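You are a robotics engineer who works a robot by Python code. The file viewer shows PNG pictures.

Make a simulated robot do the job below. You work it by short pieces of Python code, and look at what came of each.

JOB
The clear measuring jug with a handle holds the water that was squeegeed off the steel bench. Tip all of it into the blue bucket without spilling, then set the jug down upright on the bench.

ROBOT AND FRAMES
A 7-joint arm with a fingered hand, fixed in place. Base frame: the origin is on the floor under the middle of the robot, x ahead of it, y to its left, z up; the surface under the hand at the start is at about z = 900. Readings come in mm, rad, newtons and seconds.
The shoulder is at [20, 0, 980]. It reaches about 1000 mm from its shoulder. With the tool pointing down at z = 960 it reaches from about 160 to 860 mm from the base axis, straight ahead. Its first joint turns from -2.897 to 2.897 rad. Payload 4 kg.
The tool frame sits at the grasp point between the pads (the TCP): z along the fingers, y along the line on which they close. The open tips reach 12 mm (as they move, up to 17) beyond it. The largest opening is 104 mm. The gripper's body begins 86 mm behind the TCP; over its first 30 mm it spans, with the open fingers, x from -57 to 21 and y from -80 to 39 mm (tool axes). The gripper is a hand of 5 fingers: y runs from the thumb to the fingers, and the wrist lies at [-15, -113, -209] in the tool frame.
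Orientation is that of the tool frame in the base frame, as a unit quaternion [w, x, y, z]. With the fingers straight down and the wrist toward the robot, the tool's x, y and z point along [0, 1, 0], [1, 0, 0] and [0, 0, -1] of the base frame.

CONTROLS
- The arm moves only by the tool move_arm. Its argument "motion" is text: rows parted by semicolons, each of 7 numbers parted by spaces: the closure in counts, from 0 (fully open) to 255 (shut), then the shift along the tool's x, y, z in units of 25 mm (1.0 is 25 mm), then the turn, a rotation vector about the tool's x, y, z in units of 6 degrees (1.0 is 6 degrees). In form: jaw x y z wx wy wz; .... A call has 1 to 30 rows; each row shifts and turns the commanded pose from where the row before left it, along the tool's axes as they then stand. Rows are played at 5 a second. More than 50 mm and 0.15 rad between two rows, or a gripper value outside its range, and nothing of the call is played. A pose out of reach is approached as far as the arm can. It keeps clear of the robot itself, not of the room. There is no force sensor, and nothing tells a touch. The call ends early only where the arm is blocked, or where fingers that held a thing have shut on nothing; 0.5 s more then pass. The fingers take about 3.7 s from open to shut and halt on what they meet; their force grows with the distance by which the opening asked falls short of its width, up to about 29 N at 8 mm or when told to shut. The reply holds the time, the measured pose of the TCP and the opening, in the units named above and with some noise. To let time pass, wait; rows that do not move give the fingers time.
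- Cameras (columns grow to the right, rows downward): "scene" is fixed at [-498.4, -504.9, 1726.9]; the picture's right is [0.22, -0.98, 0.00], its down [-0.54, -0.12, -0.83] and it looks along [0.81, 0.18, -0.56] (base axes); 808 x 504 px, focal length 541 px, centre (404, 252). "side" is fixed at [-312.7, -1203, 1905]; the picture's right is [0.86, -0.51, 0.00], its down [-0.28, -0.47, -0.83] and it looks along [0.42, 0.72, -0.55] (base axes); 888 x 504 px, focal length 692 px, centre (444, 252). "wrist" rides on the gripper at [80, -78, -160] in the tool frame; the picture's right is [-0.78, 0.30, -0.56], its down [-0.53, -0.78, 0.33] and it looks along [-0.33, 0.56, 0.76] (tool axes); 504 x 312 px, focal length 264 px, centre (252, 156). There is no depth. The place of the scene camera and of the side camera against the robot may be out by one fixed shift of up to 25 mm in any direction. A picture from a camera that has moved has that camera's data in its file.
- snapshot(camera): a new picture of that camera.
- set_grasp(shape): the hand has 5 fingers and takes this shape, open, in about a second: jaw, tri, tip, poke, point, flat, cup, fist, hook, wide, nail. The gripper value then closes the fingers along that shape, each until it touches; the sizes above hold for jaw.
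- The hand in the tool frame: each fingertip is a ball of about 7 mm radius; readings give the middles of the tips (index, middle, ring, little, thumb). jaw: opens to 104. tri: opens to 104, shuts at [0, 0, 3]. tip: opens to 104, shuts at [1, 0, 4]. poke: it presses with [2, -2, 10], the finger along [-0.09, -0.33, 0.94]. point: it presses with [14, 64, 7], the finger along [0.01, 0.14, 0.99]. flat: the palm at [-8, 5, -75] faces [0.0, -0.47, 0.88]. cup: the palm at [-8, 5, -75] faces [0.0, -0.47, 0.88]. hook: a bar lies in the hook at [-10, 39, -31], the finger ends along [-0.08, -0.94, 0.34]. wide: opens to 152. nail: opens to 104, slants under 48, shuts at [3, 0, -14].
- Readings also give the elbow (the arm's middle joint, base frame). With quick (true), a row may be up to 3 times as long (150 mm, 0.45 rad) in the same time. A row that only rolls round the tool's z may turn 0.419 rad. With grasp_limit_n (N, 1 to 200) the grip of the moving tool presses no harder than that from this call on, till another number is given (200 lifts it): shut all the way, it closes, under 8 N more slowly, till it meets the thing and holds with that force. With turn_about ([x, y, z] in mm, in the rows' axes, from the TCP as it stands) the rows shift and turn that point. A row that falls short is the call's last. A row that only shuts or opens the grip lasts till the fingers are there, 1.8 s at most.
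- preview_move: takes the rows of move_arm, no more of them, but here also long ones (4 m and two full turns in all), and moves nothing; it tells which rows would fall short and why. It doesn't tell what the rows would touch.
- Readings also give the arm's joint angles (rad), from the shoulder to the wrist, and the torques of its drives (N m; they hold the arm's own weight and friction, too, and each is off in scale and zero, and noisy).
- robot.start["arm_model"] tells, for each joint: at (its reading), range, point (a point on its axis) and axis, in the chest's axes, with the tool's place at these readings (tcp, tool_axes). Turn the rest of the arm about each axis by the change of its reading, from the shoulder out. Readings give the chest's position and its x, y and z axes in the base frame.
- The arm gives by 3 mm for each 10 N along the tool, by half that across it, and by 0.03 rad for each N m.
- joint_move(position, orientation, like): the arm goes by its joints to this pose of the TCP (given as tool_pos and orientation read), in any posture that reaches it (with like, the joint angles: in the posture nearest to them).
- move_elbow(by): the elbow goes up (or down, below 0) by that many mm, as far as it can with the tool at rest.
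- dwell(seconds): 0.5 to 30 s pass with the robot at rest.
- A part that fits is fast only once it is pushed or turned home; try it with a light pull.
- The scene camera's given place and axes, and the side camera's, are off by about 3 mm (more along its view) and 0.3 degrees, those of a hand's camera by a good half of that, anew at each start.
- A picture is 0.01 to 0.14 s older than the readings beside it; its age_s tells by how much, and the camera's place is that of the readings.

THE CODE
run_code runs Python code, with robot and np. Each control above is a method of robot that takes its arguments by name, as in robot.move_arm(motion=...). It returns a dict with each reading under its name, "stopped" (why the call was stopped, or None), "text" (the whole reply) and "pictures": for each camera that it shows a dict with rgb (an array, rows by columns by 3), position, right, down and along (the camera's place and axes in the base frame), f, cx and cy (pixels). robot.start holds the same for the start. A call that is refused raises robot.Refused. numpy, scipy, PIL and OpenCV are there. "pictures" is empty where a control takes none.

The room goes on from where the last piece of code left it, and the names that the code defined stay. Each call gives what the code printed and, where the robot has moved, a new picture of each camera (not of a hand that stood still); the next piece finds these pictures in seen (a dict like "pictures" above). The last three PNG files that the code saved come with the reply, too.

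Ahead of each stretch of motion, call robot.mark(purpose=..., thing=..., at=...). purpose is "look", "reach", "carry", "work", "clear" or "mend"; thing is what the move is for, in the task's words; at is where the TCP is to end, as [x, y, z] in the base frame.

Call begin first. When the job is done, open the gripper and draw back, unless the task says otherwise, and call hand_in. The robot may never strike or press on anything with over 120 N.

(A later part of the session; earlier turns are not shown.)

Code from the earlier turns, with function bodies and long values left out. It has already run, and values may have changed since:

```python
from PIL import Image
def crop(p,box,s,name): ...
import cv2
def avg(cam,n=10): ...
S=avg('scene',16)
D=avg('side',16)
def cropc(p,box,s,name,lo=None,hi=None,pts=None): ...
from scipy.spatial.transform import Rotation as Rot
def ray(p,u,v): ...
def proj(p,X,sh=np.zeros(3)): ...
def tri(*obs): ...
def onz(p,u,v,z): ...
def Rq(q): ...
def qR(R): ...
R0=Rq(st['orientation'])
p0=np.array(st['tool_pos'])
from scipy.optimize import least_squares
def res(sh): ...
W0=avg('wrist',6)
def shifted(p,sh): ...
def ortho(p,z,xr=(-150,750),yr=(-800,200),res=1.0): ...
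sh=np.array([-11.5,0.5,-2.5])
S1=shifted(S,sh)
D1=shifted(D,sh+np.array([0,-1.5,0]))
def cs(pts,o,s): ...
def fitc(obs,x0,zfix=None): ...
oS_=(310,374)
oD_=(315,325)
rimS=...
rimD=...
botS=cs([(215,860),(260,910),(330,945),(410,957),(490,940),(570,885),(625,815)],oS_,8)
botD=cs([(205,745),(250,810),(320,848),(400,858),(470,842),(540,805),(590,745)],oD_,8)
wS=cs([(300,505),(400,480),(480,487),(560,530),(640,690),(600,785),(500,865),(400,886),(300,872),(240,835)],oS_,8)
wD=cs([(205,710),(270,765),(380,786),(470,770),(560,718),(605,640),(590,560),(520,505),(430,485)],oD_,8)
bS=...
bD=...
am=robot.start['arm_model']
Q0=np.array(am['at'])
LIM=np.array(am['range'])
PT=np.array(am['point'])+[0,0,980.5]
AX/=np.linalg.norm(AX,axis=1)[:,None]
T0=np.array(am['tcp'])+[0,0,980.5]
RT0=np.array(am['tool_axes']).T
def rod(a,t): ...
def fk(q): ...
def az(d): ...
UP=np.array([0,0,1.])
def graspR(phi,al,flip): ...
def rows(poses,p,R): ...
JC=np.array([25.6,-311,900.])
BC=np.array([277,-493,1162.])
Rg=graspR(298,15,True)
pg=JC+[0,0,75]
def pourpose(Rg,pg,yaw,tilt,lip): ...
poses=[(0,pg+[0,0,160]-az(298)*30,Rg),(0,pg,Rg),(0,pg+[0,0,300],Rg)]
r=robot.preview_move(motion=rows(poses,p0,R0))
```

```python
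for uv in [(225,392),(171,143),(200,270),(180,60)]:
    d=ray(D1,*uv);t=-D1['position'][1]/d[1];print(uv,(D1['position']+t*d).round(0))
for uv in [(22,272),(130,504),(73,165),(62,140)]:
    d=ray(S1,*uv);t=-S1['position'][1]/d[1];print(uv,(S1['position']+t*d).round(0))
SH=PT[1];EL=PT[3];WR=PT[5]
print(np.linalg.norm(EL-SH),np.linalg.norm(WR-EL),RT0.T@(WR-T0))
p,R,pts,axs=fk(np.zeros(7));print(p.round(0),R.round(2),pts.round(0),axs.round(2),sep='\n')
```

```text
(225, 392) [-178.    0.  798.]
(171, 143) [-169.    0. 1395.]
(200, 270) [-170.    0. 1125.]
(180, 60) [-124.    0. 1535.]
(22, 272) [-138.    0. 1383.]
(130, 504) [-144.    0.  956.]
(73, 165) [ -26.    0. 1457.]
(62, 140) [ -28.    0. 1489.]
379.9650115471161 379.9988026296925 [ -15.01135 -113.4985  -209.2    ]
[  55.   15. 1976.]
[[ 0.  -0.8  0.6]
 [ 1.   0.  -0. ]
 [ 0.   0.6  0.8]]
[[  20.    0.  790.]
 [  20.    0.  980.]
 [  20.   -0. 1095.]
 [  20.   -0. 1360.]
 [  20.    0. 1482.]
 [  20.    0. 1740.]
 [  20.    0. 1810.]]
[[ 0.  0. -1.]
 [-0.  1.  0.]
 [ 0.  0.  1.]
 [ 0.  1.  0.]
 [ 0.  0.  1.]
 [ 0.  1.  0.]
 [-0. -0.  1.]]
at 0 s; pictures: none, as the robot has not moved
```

```python
pz,RF,_,_=fk(np.zeros(7));WT=RT0.T@(WR-T0)
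def Rz(t): c,s=np.cos(t),np.sin(t);return np.array([[c,-s,0],[s,c,0],[0,0,1]])
def Ry(t): c,s=np.cos(t),np.sin(t);return np.array([[c,0,s],[0,1,0],[-s,0,c]])
def wrap(a): return (a+np.pi)%(2*np.pi)-np.pi
def zyz(M,s):
    b=np.arccos(np.clip(M[2,2],-1,1));a=np.arctan2(M[1,2],M[0,2]);c=np.arctan2(M[2,1],-M[2,0])
    return (a,b,c) if s>0 else (wrap(a+np.pi),-b,wrap(c+np.pi))
def ik(p,R,psi,s2,s6):
    w=p+R@WT;d=w-SH;L=np.linalg.norm(d)
    if L>=759: return None
    n=d/L;u=UP-n*n[2];u/=np.linalg.norm(u);v=np.cross(n,u)
    e=SH+d/2+np.sqrt(380**2-L*L/4)*(u*np.cos(psi)+v*np.sin(psi))
    z1=(e-SH)/380;z2=(w-e)/380;y=np.cross(z1,z2);q4=np.arctan2(np.linalg.norm(y),z1@z2);y/=np.linalg.norm(y)
    R3=np.stack([np.cross(y,z1),y,z1],1);a,b,c=zyz(R3,s2)
    q5,q6,q7=zyz((R3@Ry(q4)).T@R@RF.T,s6)
    return np.array([-a,b,c,q4,q5,q6,q7]),e,w
def segd(a,b,c,d):
    t=np.linspace(0,1,15)[:,None];P_=a+(b-a)*t;s=np.clip((P_-c)@(d-c)/((d-c)@(d-c)),0,1)[:,None]
    return np.linalg.norm(P_-(c+s*(d-c)),axis=1).min()
POLE=(np.array([-170,0,780.]),np.array([-170,0,1540.]));HEAD=(np.array([-150,0,1550.]),np.array([-60,0,1490.]));COL=(np.array([20,0,700.]),np.array([20,0,1000.]))
def clear(e,w):
    return min(segd(SH,e,*POLE)-90,segd(e,w,*POLE)-90,segd(e,w,*HEAD)-115,segd(e,w,*COL)-135)
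def marg(q): return np.minimum(q-LIM[:,0],LIM[:,1]-q).min()
def feas(p,R):
    out={}
    for s2 in(1,-1):
        for s6 in (1,-1):
            ok=[]
            for ps in range(-120,121,5):
                r=ik(p,R,np.radians(ps),s2,s6)
                if r and marg(r[0])>0.03 and clear(r[1],r[2])>0: ok.append(ps)
            if ok:
                segs=np.split(ok,np.where(np.diff(ok)>5)[0]+1);out[(s2,s6)]=[(int(s[0]),int(s[-1])) for s in segs]
    return out
print('start',feas(p0,R0));print([ (ps,ik(p0,R0,np.radians(ps),-1,1)[0].round(2)) for ps in (35,40)])
for name,R,p in [('flip298/15',graspR(298,15,True),JC+[0,0,75]),('flip300/0',graspR(300,0,True),JC+[0,0,75]),('flip324/0',graspR(324,0,True),JC+[0,0,70]),('flip170/10',graspR(170,10,True),JC+[0,0,75]),('nat240/10',graspR(240,10,False),JC+[0,0,75]),('nat54/50',graspR(54,50,False),JC+[0,0,120]),('handle54/0',graspR(54,0,False),JC-az(54)*94+[0,0,90]),('handle54/30',graspR(54,30,False),JC-az(54)*94+[0,0,90]),('handleflip0',graspR(-10,0,True),JC-az(54)*94+az(-10)*50+[0,0,55])]:
    print(name,(p+R@WT).round(0))
    for h in (0,150,300): print('   ',h,feas(p+[0,0,h],R))
```

```text
start {(-1, 1): [(-75, 0), (40, 115)], (-1, -1): [(-75, 0), (55, 115)]}
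[(35, array([-0.41, -0.58, -0.44,  1.78, -0.22,  1.24, -0.05])), (40, array([-0.51, -0.61, -0.47,  1.78, -0.3 ,  1.26,  0.02]))]
flip298/15 [-168. -189. 1044.]
    0 {(1, 1): [(-20, 0)], (1, -1): [(-20, 0)], (-1, 1): [(-20, -10), (10, 10)], (-1, -1): [(-20, -10), (10, 10)]}
    150 {(1, 1): [(15, 15)], (1, -1): [(15, 15)], (-1, 1): [(-5, 15)], (-1, -1): [(-5, 15)]}
    300 {(-1, 1): [(20, 20)], (-1, -1): [(0, 20)]}
flip300/0 [-177. -187.  990.]
    0 {(1, 1): [(-15, 5)], (1, -1): [(-15, 5)], (-1, 1): [(-15, -15)], (-1, -1): [(-15, -15)]}
    150 {(1, 1): [(5, 10)], (1, -1): [(5, 10)], (-1, 1): [(0, 10)], (-1, -1): [(0, 10)]}
    300 {(-1, -1): [(5, 15)]}
flip324/0 [-210. -280.  985.]
    0 {(1, 1): [(-5, 10)], (1, -1): [(-5, 10)]}
    150 {}
    300 {}
flip170/10 [ 246. -235. 1026.]
    0 {(1, 1): [(-120, 20)], (1, -1): [(-120, -100), (-70, 20)], (-1, 1): [(-85, -55), (15, 20)], (-1, -1): [(-70, -55), (15, 20)]}
    150 {(1, 1): [(-120, -5), (5, 15)], (1, -1): [(-120, -110), (-55, -5), (5, 15)], (-1, 1): [(-85, 15)], (-1, -1): [(-55, 15)]}
    300 {(1, 1): [(-120, -10)], (1, -1): [(-120, -115), (-80, -65), (-15, -10)], (-1, 1): [(-85, 5)], (-1, -1): [(-80, -65), (-15, 5)]}
nat240/10 [ 228. -187.  997.]
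    0 {(1, 1): [(-115, -90), (-70, 20)], (1, -1): [(-115, -100), (-65, 20)], (-1, 1): [(-70, -40), (15, 20)], (-1, -1): [(-65, -40), (15, 20)]}
    150 {(1, 1): [(-120, -75), (-45, -5)], (1, -1): [(-120, -115), (-80, -5)], (-1, 1): [(-95, -75), (-45, 5)], (-1, -1): [(-80, 5)]}
    300 {(1, 1): [(-120, -50)], (1, -1): [(-85, -20)], (-1, 1): [(-100, -50)], (-1, -1): [(-85, -5)]}
nat54/50 [-152. -362. 1171.]
    0 {(1, 1): [(-30, 10)], (1, -1): [(-30, 10)], (-1, 1): [(-30, -10), (10, 15)], (-1, -1): [(-30, -10), (10, 15)]}
    150 {(1, 1): [(-5, 5)], (1, -1): [(-5, 5)], (-1, 1): [(-5, -5), (5, 15)], (-1, -1): [(-5, -5), (5, 15)]}
    300 {(1, 1): [(115, 120)], (1, -1): [(115, 120)], (-1, 1): [(115, 120)], (-1, -1): [(115, 120)]}
handle54/0 [-244. -490.  975.]
    0 {(1, 1): [(15, 45)], (1, -1): [(15, 45)], (-1, 1): [(30, 45)], (-1, -1): [(30, 45)]}
    150 {(1, 1): [(30, 35)], (1, -1): [(30, 35)], (-1, 1): [(30, 35)], (-1, -1): [(30, 35)]}
    300 {(1, 1): [(110, 120)], (-1, 1): [(110, 120)]}
handle54/30 [-232. -473. 1082.]
    0 {(1, 1): [(-10, 35)], (1, -1): [(-10, 35)], (-1, 1): [(25, 35)], (-1, -1): [(25, 35)]}
    150 {(1, 1): [(15, 30), (120, 120)], (1, -1): [(15, 30), (120, 120)], (-1, 1): [(20, 30)], (-1, -1): [(20, 30)]}
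    300 {(1, 1): [(95, 120)], (1, -1): [(120, 120)], (-1, 1): [(95, 120)], (-1, -1): [(120, 120)]}
handleflip0 [-206. -471.  970.]
    0 {(1, 1): [(20, 40)], (1, -1): [(20, 40)], (-1, 1): [(30, 40)], (-1, -1): [(30, 40)]}
    150 {}
    300 {(1, 1): [(115, 120)], (-1, 1): [(115, 115)]}
at 0 s; pictures: none, as the robot has not moved
```

```python
import time
from scipy.spatial.transform import Slerp
def sl(Ra,Rb,t): return Ra@Rot.from_rotvec(Rot.from_matrix(Ra.T@Rb).as_rotvec()*t).as_matrix()
def pv(poses,p=None,R=None):
    r=robot.preview_move(motion=rows(poses,p0 if p is None else p,R0 if R is None else R));return r['text'].split('\n')[0]
def best(p,R,s2,s6):
    b=None
    for ps in range(-90,91,2):
        r=ik(p,R,np.radians(ps),s2,s6)
        if r is None: continue
        m=min(marg(r[0]),clear(r[1],r[2])/200)
        if b is None or m>b[0]: b=(round(m,2),ps,r[0].round(2))
    return b
for phi,al in [(280,5),(290,5),(298,5)]:
    Rg=graspR(phi,al,True);pg=JC+[0,0,62]
    way=[(0,np.array([170,-310,1230.]),graspR(phi,45,True)),(0,pg-az(phi)*20+[0,0,140],graspR(phi,25,True)),(0,pg-az(phi)*40+[0,0,70],graspR(phi,15,True)),(0,pg-az(phi)*35,Rg),(0,pg,Rg)]
    t=time.time();print(phi,al,pv(way),time.time()-t)
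    for _,p,R in way: print('   ',best(p,R,-1,1),best(p,R,-1,-1),best(p,R,1,1))
```

```text
280 5 would fall short: row 2, 3, 4, 5 (row 2: the arm would meet the robot's body; short by 91.0 mm and 0.157 rad; another posture of the arm reaches the last pose) 0.497988224029541
    (np.float64(0.46), -32, array([ 2.37, -0.59,  0.42,  1.87,  1.18,  1.55, -2.29])) (np.float64(0.46), -32, array([ 2.37, -0.59,  0.42,  1.87, -1.96, -1.55,  0.86])) (np.float64(-0.01), -66, array([-0.13,  0.83, -2.58,  1.87,  1.52,  2.01, -2.39]))
    (np.float64(0.01), 28, array([ 1.52, -0.6 , -0.57,  2.34,  0.97,  1.18, -2.99])) (np.float64(0.22), -6, array([ 2.61, -0.47,  0.15,  2.34, -1.9 , -1.67, -0.09])) (np.float64(-0.0), -28, array([ 0.13,  0.6 , -2.57,  2.34,  1.37,  2.01,  2.95]))
    (np.float64(0.08), -4, array([ 2.78, -0.32,  0.18,  2.57,  1.26,  1.7 ,  2.56])) (np.float64(0.08), -4, array([ 2.78, -0.32,  0.18,  2.57, -1.88, -1.7 , -0.59])) (np.float64(0.08), -18, array([ 0.23,  0.42, -2.47,  2.57,  1.32,  1.92,  2.49]))
    (np.float64(-0.02), -26, array([-1.78, -0.47,  1.85,  2.68,  1.38,  2.02,  1.83])) (np.float64(-0.02), -26, array([-1.78, -0.47,  1.85,  2.68, -1.76, -2.02, -1.32])) (np.float64(-0.02), -26, array([ 1.37,  0.47, -1.29,  2.68,  1.38,  2.02,  1.83]))
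    (np.float64(0.02), -26, array([-1.89, -0.48,  1.9 ,  2.63,  1.57,  1.97,  1.93])) (np.float64(0.02), -26, array([-1.89, -0.48,  1.9 ,  2.63, -1.57, -1.97, -1.21])) (np.float64(0.02), -26, array([ 1.25,  0.48, -1.24,  2.63,  1.57,  1.97,  1.93]))
290 5 would fall short: row 2, 3, 4, 5 (row 2: the arm would meet the robot's body; short by 112.0 mm and 0.192 rad; another posture of the arm reaches the last pose) 0.7231483459472656
    (np.float64(0.4), -22, array([ 2.28, -0.48,  0.39,  1.83,  1.15,  1.61, -2.4 ])) (np.float64(0.4), -22, array([ 2.28, -0.48,  0.39,  1.83, -1.99, -1.61,  0.74])) (np.float64(0.03), -48, array([-0.28,  0.66, -2.53,  1.83,  1.41,  1.96, -2.5 ]))
    (np.float64(0.09), -8, array([ 2.77, -0.34,  0.3 ,  2.26,  1.19,  1.82,  2.92])) (np.float64(0.23), -4, array([ 2.59, -0.33,  0.16,  2.26, -1.97, -1.76, -0.2 ])) (np.float64(0.01), -18, array([ 0.02,  0.41, -2.55,  2.26,  1.25,  1.97,  2.86]))
    (np.float64(0.1), -2, array([ 2.74, -0.16,  0.19,  2.46,  1.15,  1.75,  2.48])) (np.float64(0.1), -2, array([ 2.74, -0.16,  0.19,  2.46, -1.99, -1.75, -0.67])) (np.float64(0.14), -10, array([ 0.22,  0.22, -2.39,  2.46,  1.18,  1.87,  2.42]))
    (np.float64(0.1), -12, array([-1.3 , -0.31,  2.39,  2.55,  1.21,  1.83,  1.88])) (np.float64(0.1), -12, array([-1.3 , -0.31,  2.39,  2.55, -1.93, -1.83, -1.26])) (np.float64(0.1), -2, array([ 2.41,  0.23, -0.15,  2.55,  1.17,  1.68,  1.94]))
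    (np.float64(0.13), -12, array([-1.41, -0.32,  2.42,  2.52,  1.36,  1.79,  1.94])) (np.float64(0.13), -12, array([-1.41, -0.32,  2.42,  2.52, -1.78, -1.79, -1.21])) (np.float64(0.13), 2, array([2.54, 0.25, 0.14, 2.52, 1.29, 1.57, 1.99]))
298 5 would fall short: row 2, 3, 4, 5 (row 2: the arm would meet the robot's body; short by 108.0 mm and 0.192 rad; another posture of the arm reaches the last pose) 0.7852661609649658
    (np.float64(0.34), -16, array([ 2.21, -0.4 ,  0.37,  1.79,  1.12,  1.67, -2.48])) (np.float64(0.34), -16, array([ 2.21, -0.4 ,  0.37,  1.79, -2.02, -1.67,  0.66])) (np.float64(0.05), -36, array([-0.39,  0.54, -2.51,  1.79,  1.32,  1.93, -2.58]))
    (np.float64(0.14), -4, array([ 2.64, -0.23,  0.23,  2.19,  1.11,  1.84,  2.86])) (np.float64(0.21), 0, array([ 2.37, -0.23,  0.  ,  2.19, -2.06, -1.79, -0.25])) (np.float64(0.02), -12, array([-0.05,  0.29, -2.54,  2.19,  1.15,  1.96,  2.81]))
    (np.float64(0.14), -6, array([-2.7 , -0.11,  1.04,  2.38,  1.09,  1.87,  2.39])) (np.float64(0.14), -6, array([-2.7 , -0.11,  1.04,  2.38, -2.05, -1.87, -0.75])) (np.float64(0.16), -4, array([ 0.25,  0.08, -2.28,  2.38,  1.08,  1.84,  2.41]))
    (np.float64(0.1), -14, array([-1.3 , -0.37,  2.42,  2.45,  1.13,  1.9 ,  1.87])) (np.float64(0.1), -14, array([-1.3 , -0.37,  2.42,  2.45, -2.01, -1.9 , -1.27])) (np.float64(0.2), -6, array([ 2.18,  0.31, -0.35,  2.45,  1.1 ,  1.79,  1.93]))
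    (np.float64(0.13), -14, array([-1.41, -0.38,  2.44,  2.43,  1.27,  1.87,  1.93])) (np.float64(0.13), -14, array([-1.41, -0.38,  2.44,  2.43, -1.88, -1.87, -1.21])) (np.float64(0.22), -2, array([ 2.27,  0.3 , -0.12,  2.43,  1.21,  1.68,  1.99]))
at 0 s; pictures: scene, wrist, side
```

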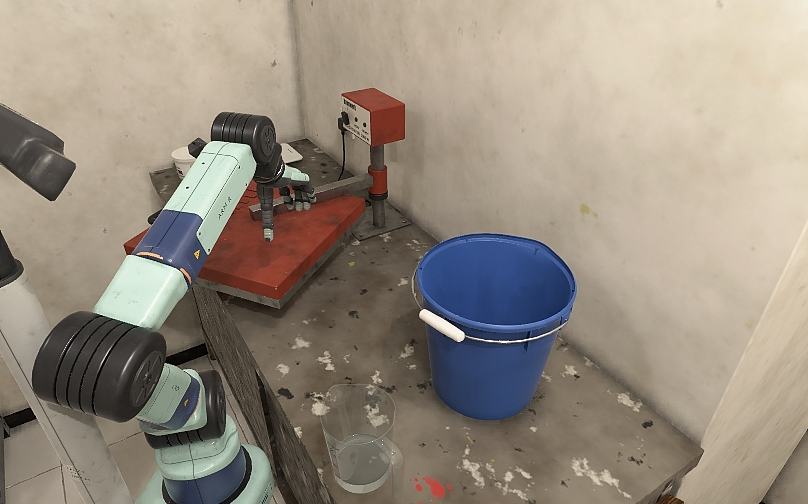

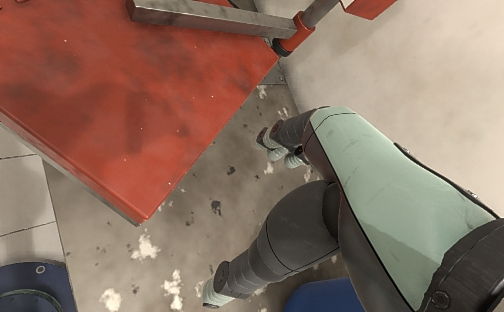

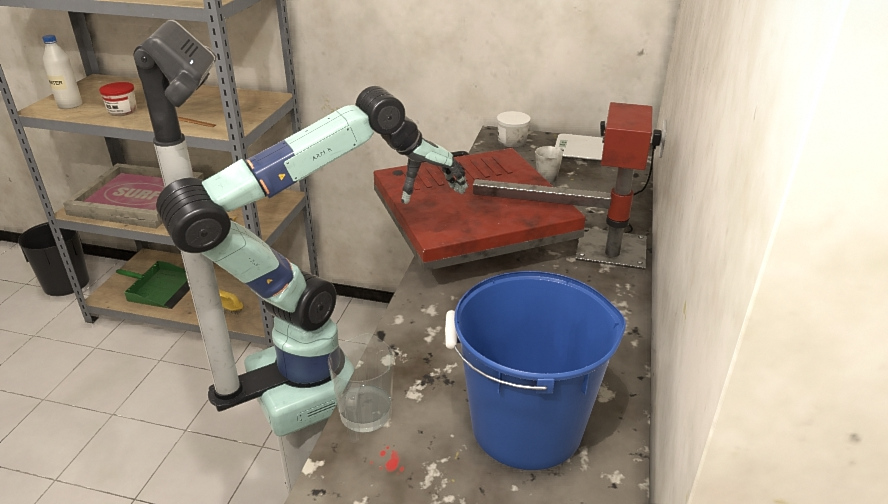

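```python
def toolplane(pic,p,R,x,name=None,s=3,yr=(-150,110),zr=(-250,40)):
    ys=np.arange(yr[0],yr[1],1/s);zs=np.arange(zr[0],zr[1],1/s)
    Z,Y=np.meshgrid(zs,ys,indexing='ij');Pn=np.stack([np.full_like(Y,x),Y,Z],-1)@R.T+p
    uv=proj(pic,Pn).astype(np.float32)-0.5
    out=cv2.remap(pic['rgb'],uv[...,0],uv[...,1],cv2.INTER_CUBIC);out[((Pn-pic['position'])@pic['along'])<=0]=0
    out=(255*(out/255.)**0.7).astype(np.uint8)
    for y in range(-140,yr[1],20):
        for z in range(-240,zr[1],20):
            cv2.circle(out,(int((y-yr[0])*s),int((z-zr[0])*s)),3 if (y%100==0 and z%100==0) else 1,(255,255,0),-1)
    cv2.circle(out,(int(-yr[0]*s),int((0-zr[0])*s)),54*s,(0,255,255),1)
    if name: Image.fromarray(out).save(name)
    return out
toolplane(D1,p0,R0,0,'a.png');toolplane(D1,p0,R0,-48,'b.png');toolplane(W0,p0,R0,12,'c.png');
```

```text
at 0 s; pictures: a.png, b.png, c.png
```

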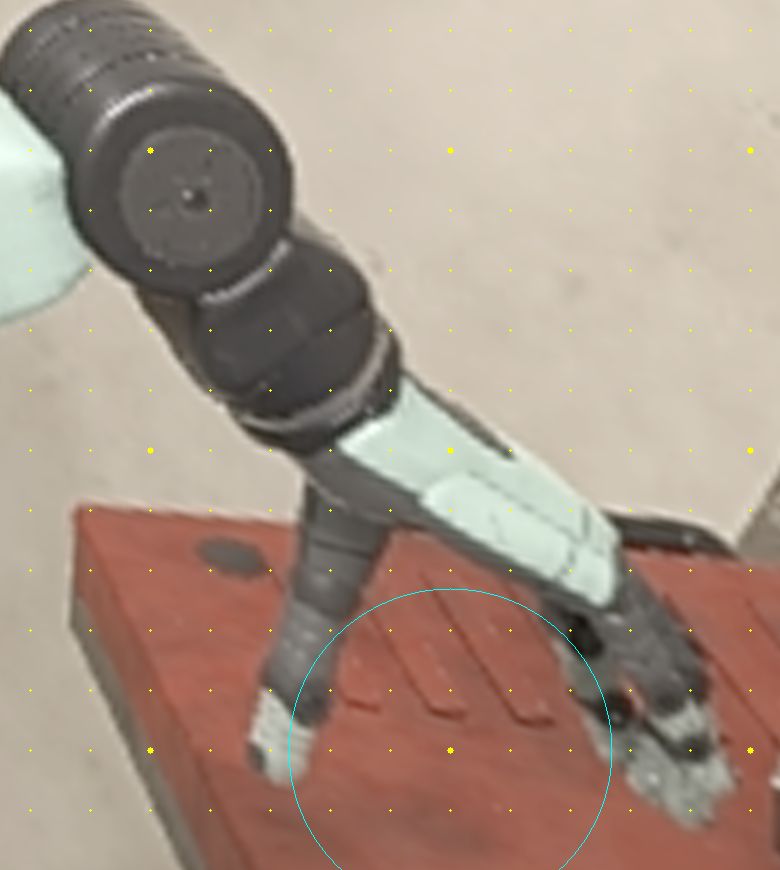

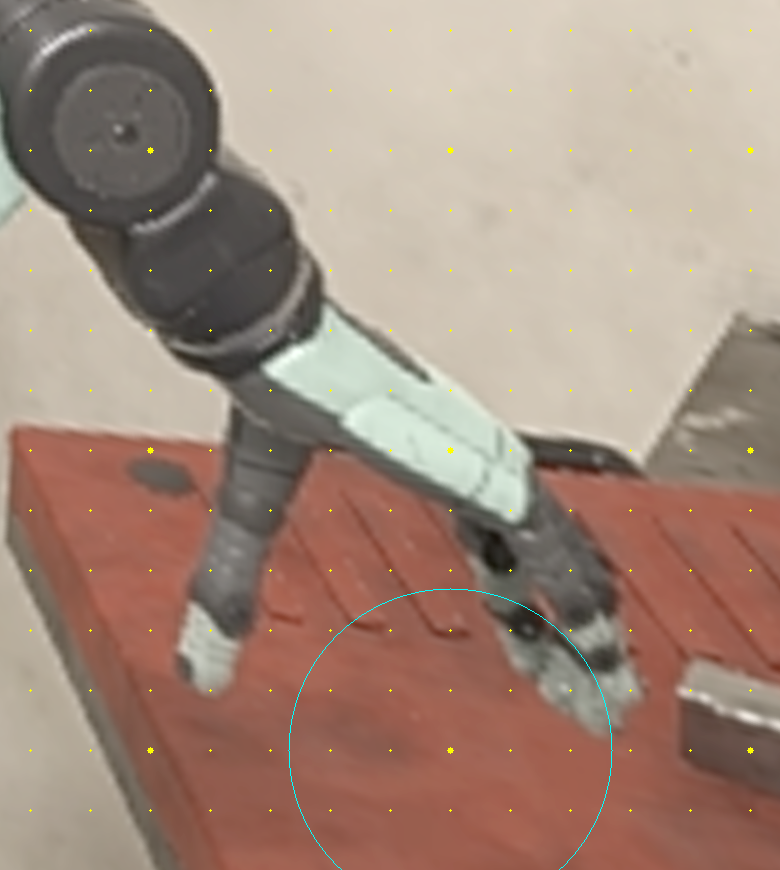

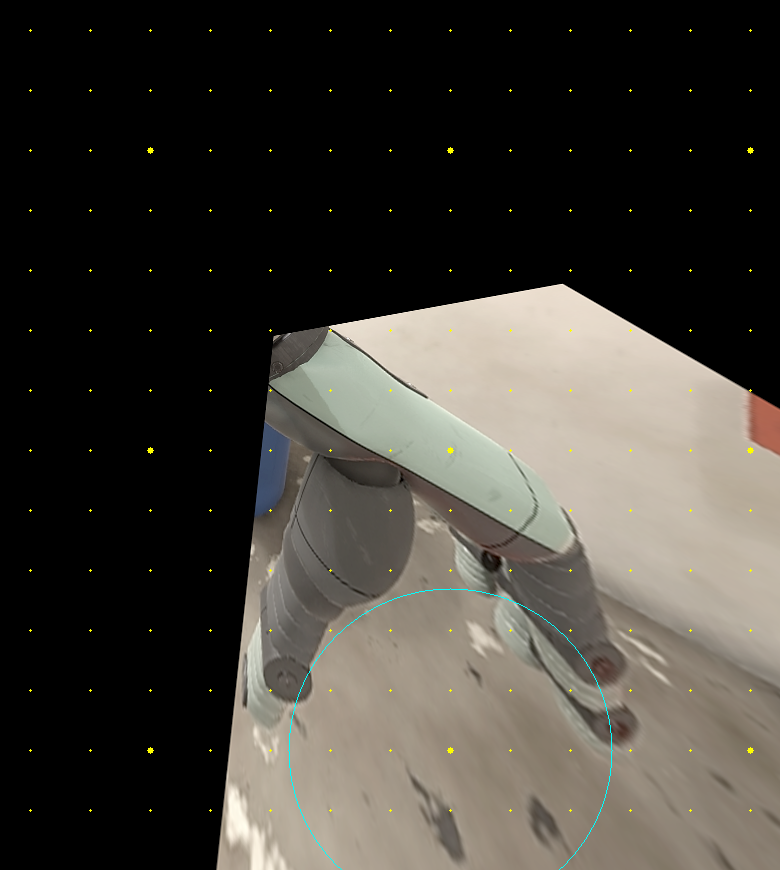

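```python
HB=JC-az(54)*94
def jugR(yaw,tilt): return rod(np.cross(UP,az(yaw)),np.radians(tilt))@Rz(np.radians(yaw))
def mkgrasp(theta,al=0,bar=np.array([-17,15,-55.]),zb=972):
    Rg=graspR(144-theta,al,False);pg=np.array([HB[0],HB[1],zb])-Rg@bar
    Rj=jugR(54,0);return pg,Rg,Rj.T@(pg-JC),Rj.T@Rg
LIP=np.array([71,0,144.])
def fromjug(G,yaw,tilt,pos,pt=np.zeros(3)):
    Rj=jugR(yaw,tilt);return np.asarray(pos,float)+Rj@(G[2]-pt),Rj@G[3]
for th in (75,90,105,120):
    G=mkgrasp(th);pg,Rg=G[:2]
    app=[(0,np.array([130,-400,1260.]),graspR(70,60,False)),(0,pg+Rg@[150,-20,-80],graspR(144-th,25,False)),(0,pg+Rg@[0,0,-80],Rg),(0,pg,Rg)]
    print(th,pg.round(0),(pg+Rg@WT).round(0),pv(app))
    for yaw in (0,20,40,54):
        way=app+[(0,*fromjug(G,54,0,JC+[0,0,60])),(0,*fromjug(G,(54+yaw)/2,5,[30,-420,1180]))]+[(0,*fromjug(G,yaw,t,BC-az(yaw)*b+[0,0,z],LIP)) for t,b,z in [(30,40,140),(60,20,110),(90,10,50),(115,10,35)]]
        print('    ',yaw,pv(way))
```

```text
75 [ -24. -330.  989.] [-205. -485.  974.] every row is in reach
     0 would fall short: row 7, 8, 9, 10 (row 7: the arm would meet the robot's body; short by 117.0 mm and 0.524 rad; no clear posture reaches the last pose from here; it does with the tool turned by [-0.384, -0.367, 0.07] rad about the base axes)
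     20 every row is in reach
     40 would fall short: row 7, 8, 9, 10 (row 7: joint 6 at its end (1 is at the shoulder); short by 98.0 mm and 0.192 rad; another posture of the arm reaches the last pose)
     54 would fall short: row 7, 8, 9, 10 (row 7: joint 6 at its end (1 is at the shoulder); short by 235.0 mm and 0.419 rad; another posture of the arm reaches the last pose)
90 [  -9. -334.  989.] [-224. -436.  974.] would fall short: row 3, 4 (row 3: the arm would meet the robot's body; short by 151.0 mm and 0.436 rad; another posture of the arm reaches the last pose)
     0 would fall short: row 3, 4, 5, 6, 7 (row 3: the arm would meet the robot's body; short by 151.0 mm and 0.436 rad; another posture of the arm reaches the last pose)
     20 would fall short: row 3, 4, 5, 6 (row 3: the arm would meet the robot's body; short by 151.0 mm and 0.436 rad; another posture of the arm reaches the last pose)
     40 would fall short: row 3, 4, 5, 6, 8 (row 3: the arm would meet the robot's body; short by 151.0 mm and 0.436 rad; another posture of the arm reaches the last pose)
     54 would fall short: row 3, 4, 5, 6, 7, 8, 9 (row 3: the arm would meet the robot's body; short by 151.0 mm and 0.436 rad; another posture of the arm reaches the last pose)
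105 [   4. -341.  989.] [-230. -384.  974.] would fall short: row 2, 3, 4 (row 2: the arm would meet the robot's body; short by 59.0 mm and 0.209 rad; another posture of the arm reaches the last pose)
     0 would fall short: row 2, 3, 4, 5, 6, 7 (row 2: the arm would meet the robot's body; short by 59.0 mm and 0.209 rad; another posture of the arm reaches the last pose)
     20 would fall short: row 2, 3, 4, 5, 6 (row 2: the arm would meet the robot's body; short by 59.0 mm and 0.209 rad; another posture of the arm reaches the last pose)
     40 would fall short: row 2, 3, 4, 5, 6 (row 2: the arm would meet the robot's body; short by 59.0 mm and 0.209 rad; another posture of the arm reaches the last pose)
     54 would fall short: row 2, 3, 4, 5, 6, 7, 8 (row 2: the arm would meet the robot's body; short by 59.0 mm and 0.209 rad; another posture of the arm reaches the last pose)
120 [  14. -351.  989.] [-223. -332.  974.] would fall short: row 2, 3, 4 (row 2: the arm would meet the robot's body; short by 86.0 mm and 0.367 rad; another posture of the arm reaches the last pose)
     0 would fall short: row 2, 3, 4, 5, 6, 7 (row 2: the arm would meet the robot's body; short by 86.0 mm and 0.367 rad; another posture of the arm reaches the last pose)
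     20 would fall short: row 2, 3, 4, 5, 6, 7 (row 2: the arm would meet the robot's body; short by 86.0 mm and 0.367 rad; another posture of the arm reaches the last pose)
     40 would fall short: row 2, 3, 4, 5, 6 (row 2: the arm would meet the robot's body; short by 86.0 mm and 0.367 rad; another posture of the arm reaches the last pose)
     54 would fall short: row 2, 3, 4, 5, 6 (row 2: the arm would meet the robot's body; short by 86.0 mm and 0.367 rad; another posture of the arm reaches the last pose)
at 0 s; pictures: scene, wrist, side
```

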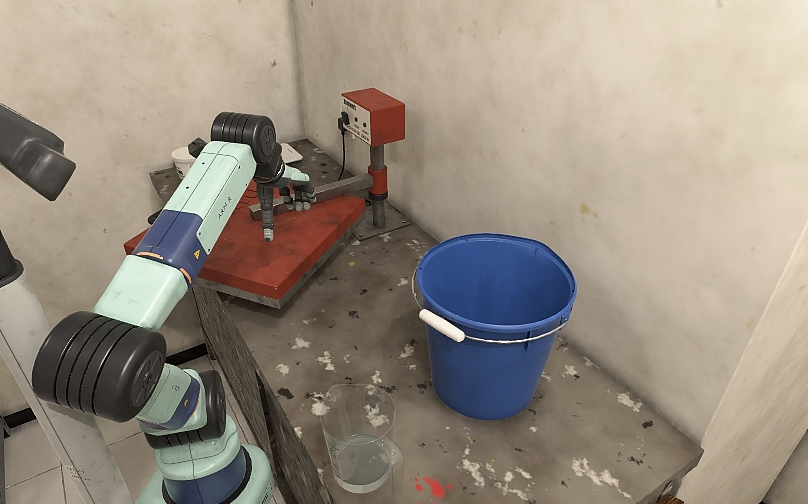

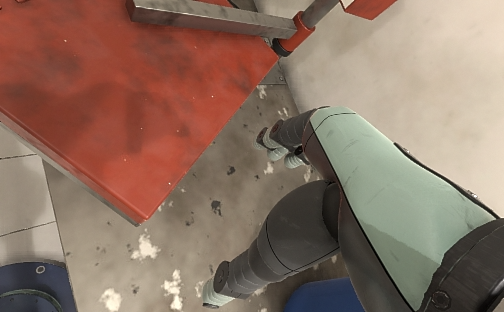

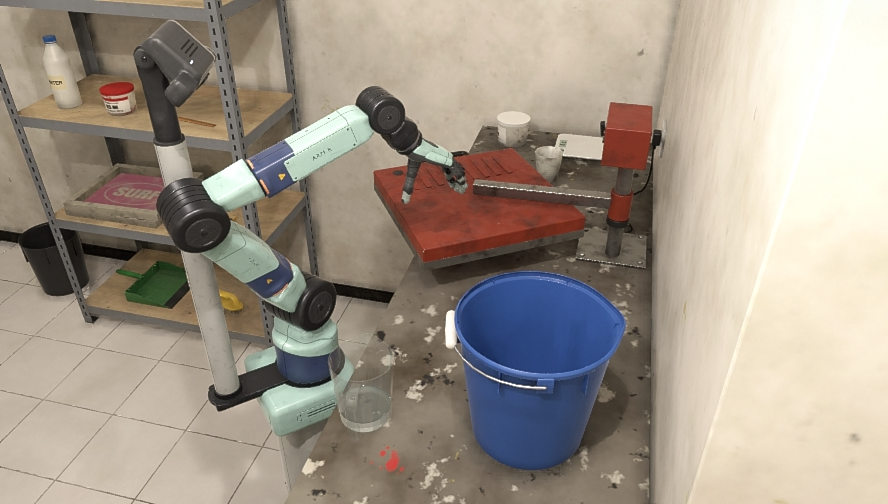

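```python
def short(t):
    if t.startswith('every'): return 'ok'
    import re
    m=re.search(r'\(row (\d+): (.*?); short by ([\d.]+)',t);return 'r%s:%s:%s'%(m.group(1),'body' if 'body' in m.group(2) else m.group(2)[:7],m.group(3)) if m else t
for al in (0,10):
  for phi in (45,55,62,70,78,86,94):
    G=mkgrasp(144-phi,al);pg,Rg=G[:2];out=[]
    for back,right in ((0,0),(30,-25),(60,0),(80,20)):
        app=[(0,np.array([130,-400,1260.]),graspR(70,60,False)),(0,np.array([-20,-450,1120.]),graspR(65,25,False)),(0,pg+Rg@[0,right,-back],Rg)]
        out.append(short(pv(app)))
    print(al,phi,out)
print(tri((S1,(73,166)),(D1,(196,82))),tri((S1,(55,200)),(D1,(177,105))),tri((S1,(63,143)),(D1,(213,55))))
cropc(S,(0,90,110,300),4,'a.png');cropc(D,(120,10,240,170),5,'b.png')
```

```text
0 45 ['r3:body:104.0', 'r3:body:106.0', 'ok', 'r3:body:53.0']
0 55 ['r3:body:87.0', 'r3:body:84.0', 'r3:body:44.0', 'ok']
0 62 ['r3:body:69.0', 'r3:body:60.0', 'ok', 'ok']
0 70 ['ok', 'ok', 'ok', 'ok']
0 78 ['ok', 'ok', 'r3:joint 2:6.0', 'r3:joint 2:7.0']
0 86 ['r3:joint 2:22.0', 'r3:joint 2:82.0', 'r3:joint 6:72.0', 'r3:joint 6:68.0']
0 94 ['r3:joint 2:93.0', 'r3:joint 6:118.0', 'r3:joint 6:101.0', 'r3:joint 6:94.0']
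10 45 ['r3:body:112.0', 'r3:body:110.0', 'r3:body:80.0', 'r3:body:57.0']
10 55 ['r3:body:98.0', 'r3:body:92.0', 'r3:body:48.0', 'ok']
10 62 ['r3:body:78.0', 'r3:body:69.0', 'ok', 'ok']
10 70 ['r3:body:30.0', 'ok', 'ok', 'ok']
10 78 ['ok', 'ok', 'ok', 'ok']
10 86 ['ok', 'r3:joint 6:81.0', 'r3:joint 6:70.0', 'r3:joint 6:63.0']
10 94 ['r3:joint 6:102.0', 'r3:joint 6:116.0', 'r3:joint 6:97.0', 'r3:joint 6:89.0']
(array([-126.48063899, -104.11332003, 1520.54097595]), [array([-3.54, -8.73]), array([0.12, 5.36])]) (array([-161.38555248, -108.05968086, 1497.41586676]), [array([-1.03, -2.42]), array([0.01, 1.44])]) (array([ -85.23505824,  -59.17692116, 1533.41143019]), [array([ -7.37, -18.82]), array([ 0.31, 11.83])])
at 0 s; pictures: scene, wrist, side, a.png, b.png
```

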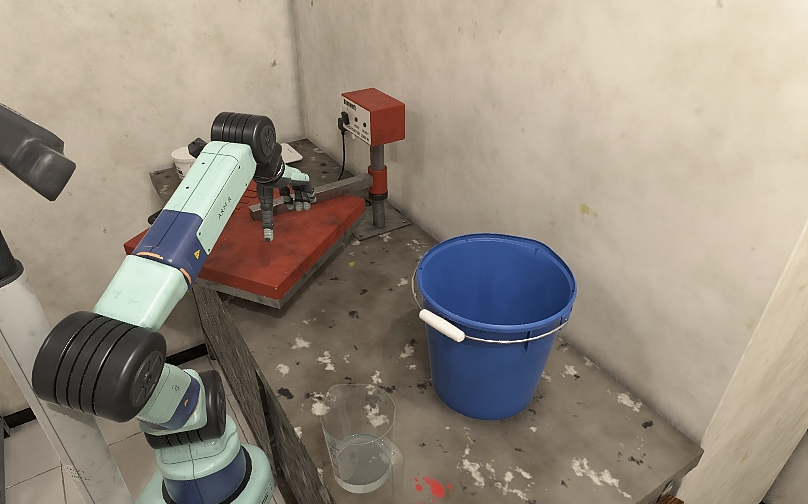

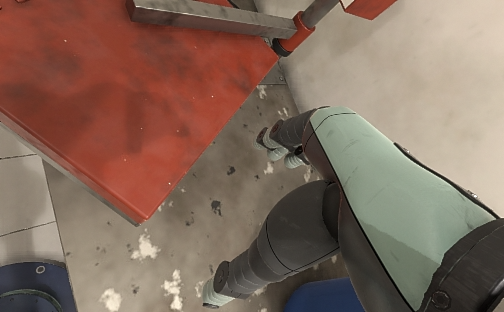

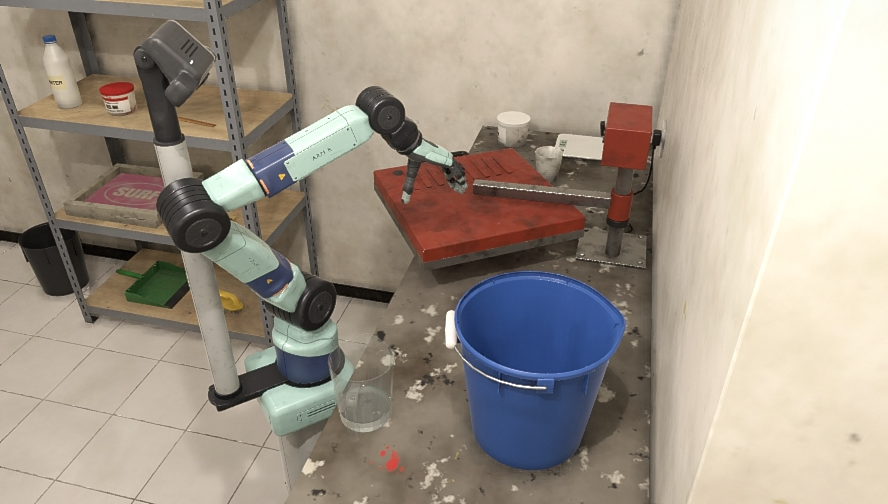

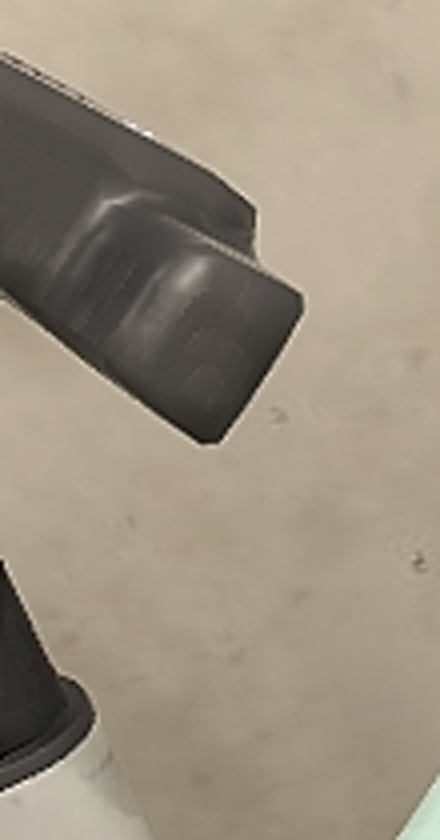

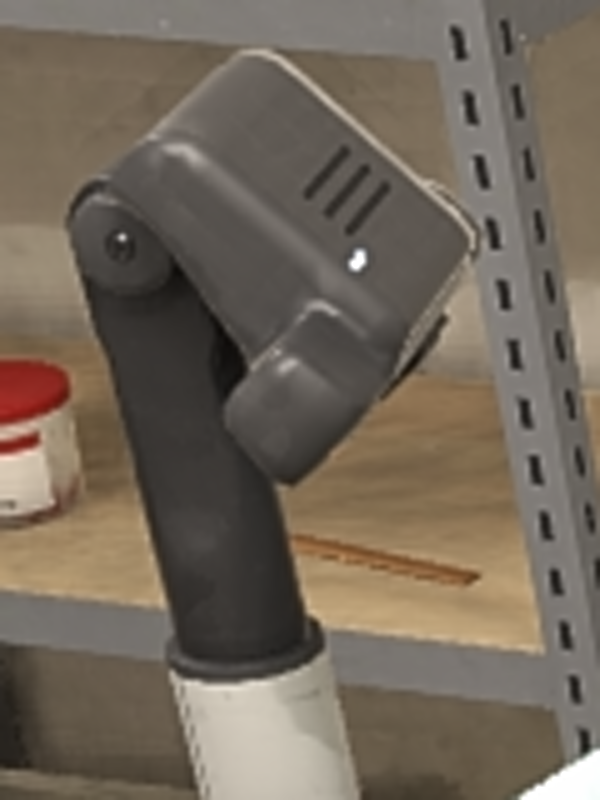

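```python
robot.mark(purpose='reach',thing='measuring jug',at=[-25,-345,990])
r=robot.set_grasp(shape='hook');print(r['text'])
def upd(r):
    global cur,pc,Rc,qc
    cur=r;pc=np.array(r['tool_pos']);Rc=Rq(r['orientation']);qc=np.array(r['joint angles'])
upd(r)
shS=sh.copy();shD=sh+np.array([0,-1.5,0])
def look(n=6):
    global Sn,Dn,Wn
    Sn=shifted(avg('scene',n),shS);Dn=shifted(avg('side',n),shD);Wn=avg('wrist',n)
look();Sh,Dh,Wh=Sn,Dn,Wn
toolplane(Dn,pc,Rc,-48,'a.png');toolplane(Wn,pc,Rc,16,'b.png');cropc(Sn,(240,150,330,250),10,'c.png',0,200)
```

```text
time: 1.6
tool_pos: [301.6, -84.8, 1207.0]
orientation: [0.001, 0.707, 0.707, 0.0]
width: 40.2
shape: hook
fingertips: [[8.2, 33.8, -15.5], [-10.0, 39.2, -8.9], [-28.9, 33.6, -12.4], [-47.0, 24.8, -28.1], [49.1, 49.3, -41.9]]
joint angles: [-0.449, -0.593, -0.456, 1.782, -0.248, 1.248, -0.021]
joint torques: [0.64, 3.21, 2.3, -11.22, 0.06, -1.36, -0.05]
elbow: [-170.3, -91.6, 1295.2]
chest position: [-0.0, 0.1, 980.7]
chest axes: [[1.0, 0.0, 0.0], [0.0, 1.0, 0.0], [0.0, 0.0, 1.0]]
at 2 s; pictures: scene, wrist, side, a.png, b.png, c.png
```

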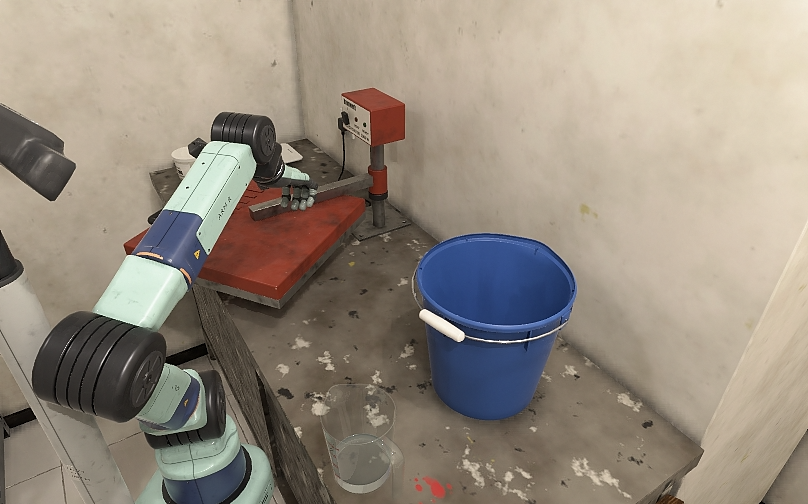

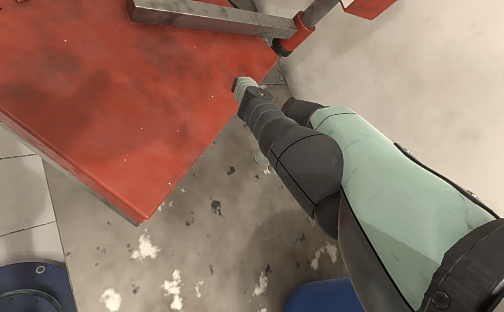

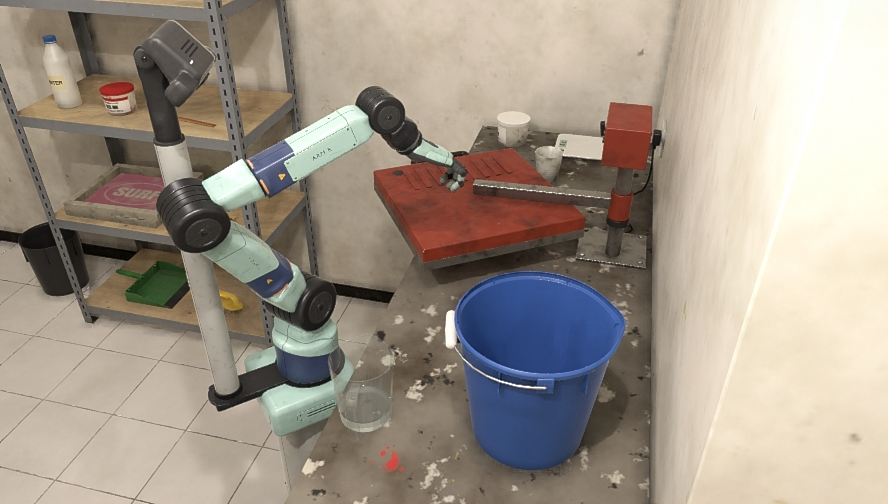

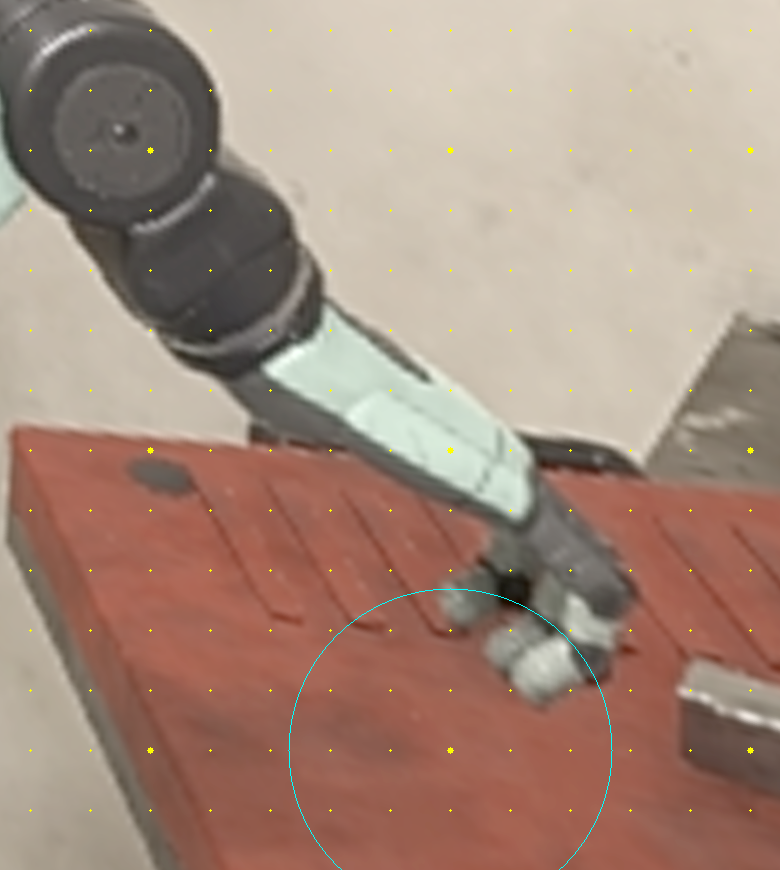

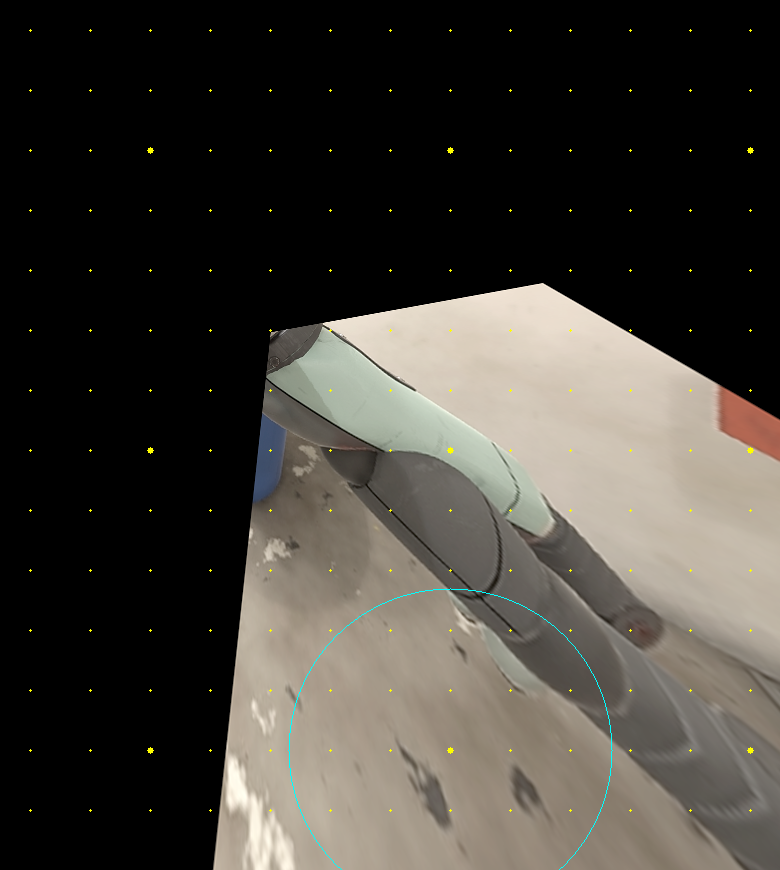

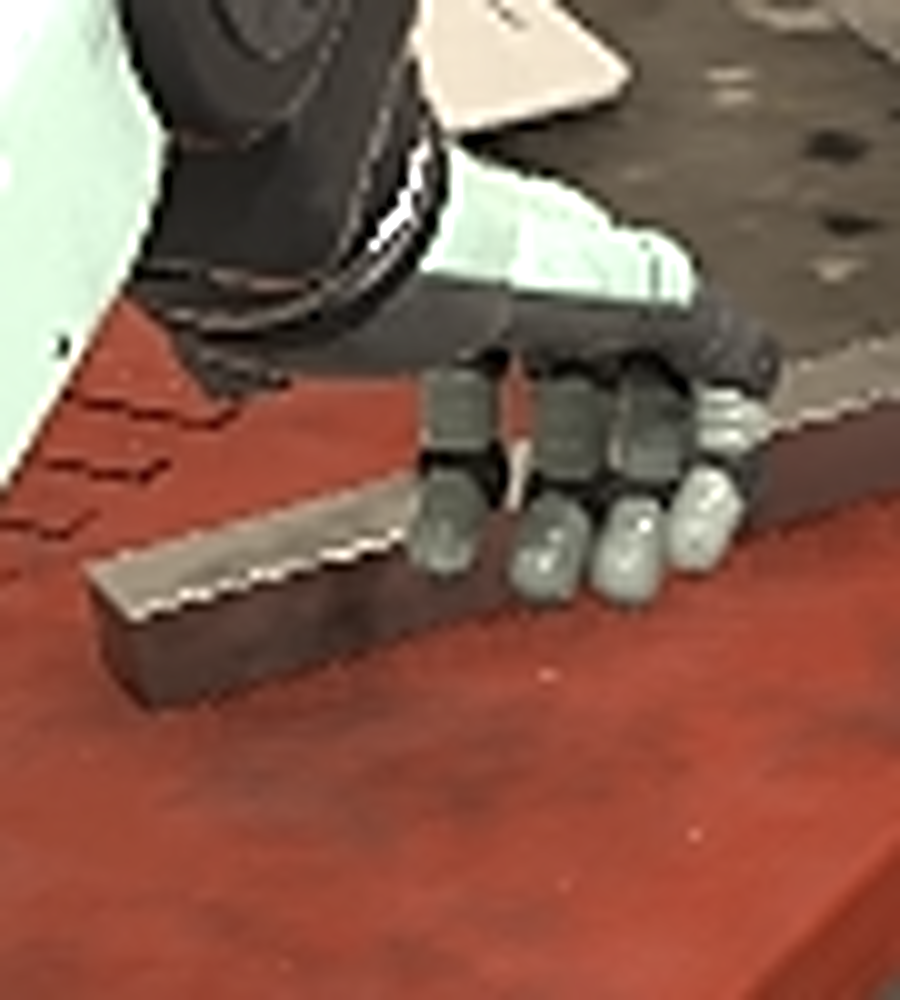

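```python
def jugplane(pic,off,name=None,s=6,lo=70,hi=170,C=JC,a=234,rr=(20,130),zr=(160,0)):
    rs=np.arange(rr[0],rr[1],1/s);zs=np.arange(zr[0],zr[1],-1/s);Z,Rr=np.meshgrid(zs,rs,indexing='ij')
    Pn=C+Rr[...,None]*az(a)+Z[...,None]*UP+off*az(a+90)
    uv=proj(pic,Pn).astype(np.float32)-0.5
    out=cv2.remap(pic['f32'].astype(np.float32),uv[...,0],uv[...,1],cv2.INTER_CUBIC);out=np.clip((out-lo)/(hi-lo)*255,0,255).astype(np.uint8)
    for r_ in range(rr[0],rr[1],10):
        for z in range(zr[1],zr[0],10):
            cv2.circle(out,(int((r_-rr[0])*s),int((zr[0]-z)*s)),3 if (r_%50==0 and z%50==0) else 1,(0,255,255),-1)
    if name: Image.fromarray(out).save(name)
    return out
Image.fromarray(np.hstack([jugplane(S1,10),jugplane(S1,-10)])).save('a.png')
# lateral extent from the side camera
for uv in cs([(135,420),(297,420),(175,830),(322,830),(245,872),(150,230),(310,230)],(335,375),13):
    d=ray(D1,*uv);n=az(234);t=((JC+n*94)-D1['position'])@n/(d@n);X=D1['position']+t*d-JC;print(round(X@az(324),1),round(X[2],1))
```

```text
-9.8 116.6
12.3 118.7
-10.5 36.8
10.3 39.0
-1.2 29.3
-4.9 152.1
16.5 154.1
at 2 s; pictures: a.png
```

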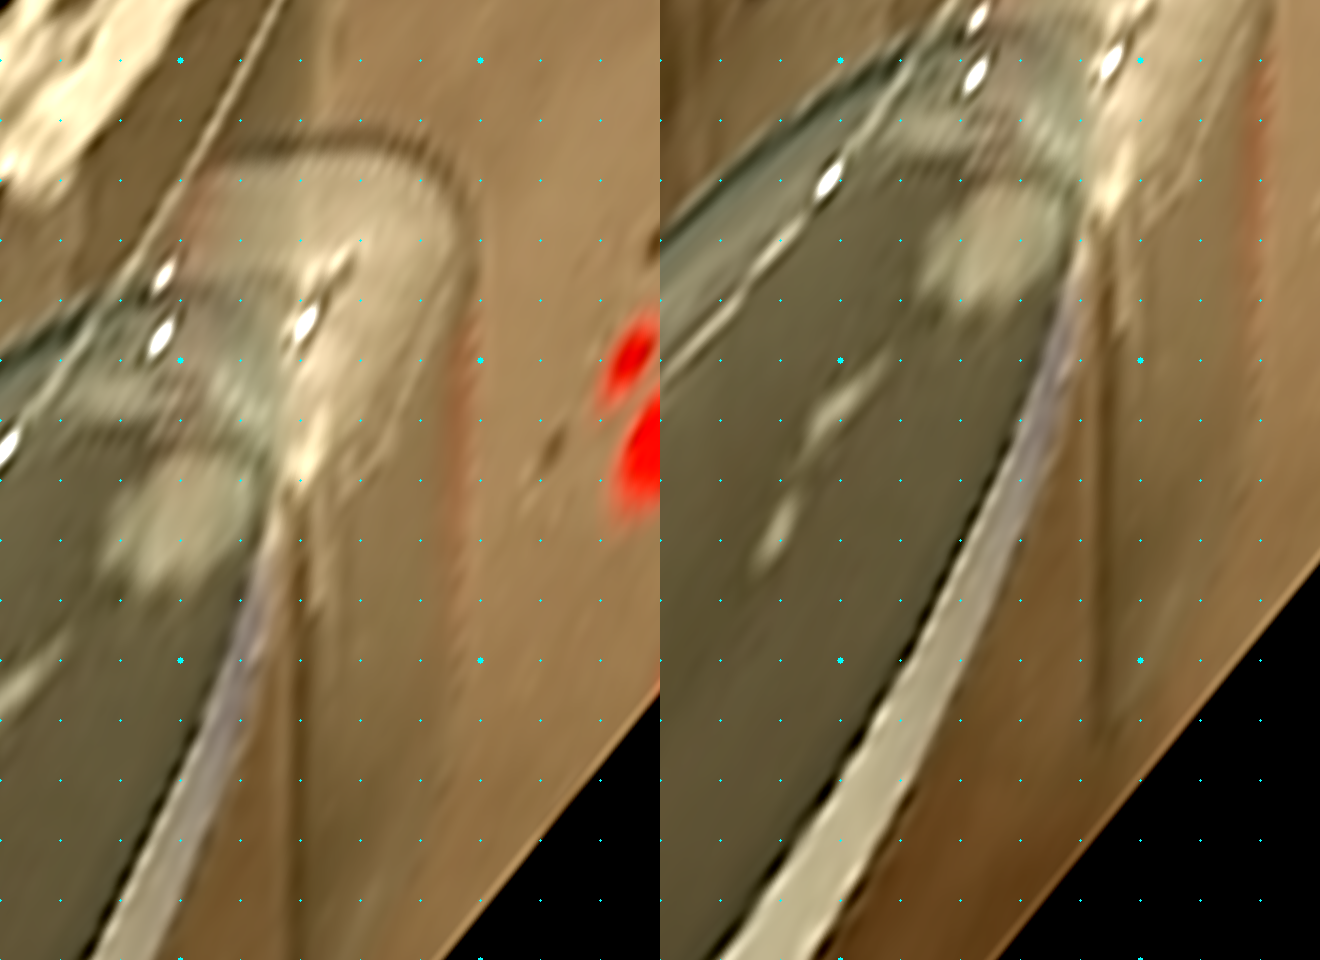

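```python
HEAD=(np.array([-110,-70,1510.]),np.array([-110,70,1510.]))
def pdist(a,b):
    t=np.linspace(0,1,40)[:,None];P_=a+(b-a)*t;return np.hypot(P_[:,0]+170,P_[:,1]).min()
def window(p,R,s2,s6,m=0.0):
    ok=[]
    for ps in range(-40,121,2):
        r=ik(p,R,np.radians(ps),s2,s6)
        if r and marg(r[0])>m: ok.append((ps,round(pdist(SH,r[1])),r[0].round(2)))
    return ok
def interp(poses,p,R,n=10):
    for k,(j,pn,Rn) in enumerate(poses):
        for t in np.linspace(0,1,n+1)[1:]: yield k,t,p+(pn-p)*t,sl(R,Rn,t)
        p,R=pn,Rn
pa,Ra=np.array([-20,-450,1120.]),graspR(65,25,False)
for al,phi,back,right,sb in [(0,45,0,0,104),(0,55,0,0,87),(0,62,0,0,69),(0,55,60,0,44),(0,45,80,20,53),(10,70,0,0,30),(10,45,60,0,80),(0,86,0,0,22),(0,78,60,0,6),(0,86,60,0,72)]:
    G=mkgrasp(144-phi,al);pe=G[0]+G[1]@[0,right,-back];t=1-sb/np.linalg.norm(pe-pa);p=pa+(pe-pa)*t;R=sl(Ra,G[1],t)
    for s6 in (1,):
        w=window(p,R,-1,s6);print(al,phi,back,s6,(w[0],w[-1]) if w else None)
```

```text
0 45 0 1 ((22, 131, array([-0.76, -0.73, -2.56,  1.4 ,  0.75,  1.92, -0.73])), (94, 80, array([-0.43, -1.45, -1.38,  1.4 , -0.1 ,  1.66,  0.02])))
0 55 0 1 ((24, 129, array([-0.74, -0.76, -2.52,  1.42,  0.7 ,  1.94, -0.73])), (92, 78, array([-0.42, -1.46, -1.43,  1.42, -0.06,  1.69,  0.  ])))
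0 62 0 1 ((24, 130, array([-0.75, -0.79, -2.54,  1.45,  0.67,  1.97, -0.75])), (90, 76, array([-0.41, -1.47, -1.48,  1.45, -0.03,  1.73, -0.02])))
0 55 60 1 ((26, 126, array([-0.73, -0.87, -2.53,  1.38,  0.69,  1.95, -0.69])), (86, 75, array([-0.41, -1.45, -1.56,  1.38,  0.02,  1.72, -0.07])))
0 45 80 1 ((26, 125, array([-0.72, -0.85, -2.53,  1.35,  0.74,  1.89, -0.67])), (88, 75, array([-0.41, -1.45, -1.52,  1.35, -0.01,  1.65, -0.04])))
10 70 0 1 ((24, 130, array([-0.75, -0.8 , -2.54,  1.52,  0.53,  1.96, -0.89])), (86, 72, array([-0.39, -1.45, -1.56,  1.52, -0.06,  1.78, -0.15])))
10 45 60 1 ((24, 127, array([-0.73, -0.76, -2.53,  1.34,  0.69,  1.9 , -0.73])), (94, 80, array([-0.43, -1.45, -1.38,  1.34, -0.14,  1.69, -0.01])))
0 86 0 1 None
0 78 60 1 None
0 86 60 1 None
at 2 s; pictures: none, as the robot has not moved
```

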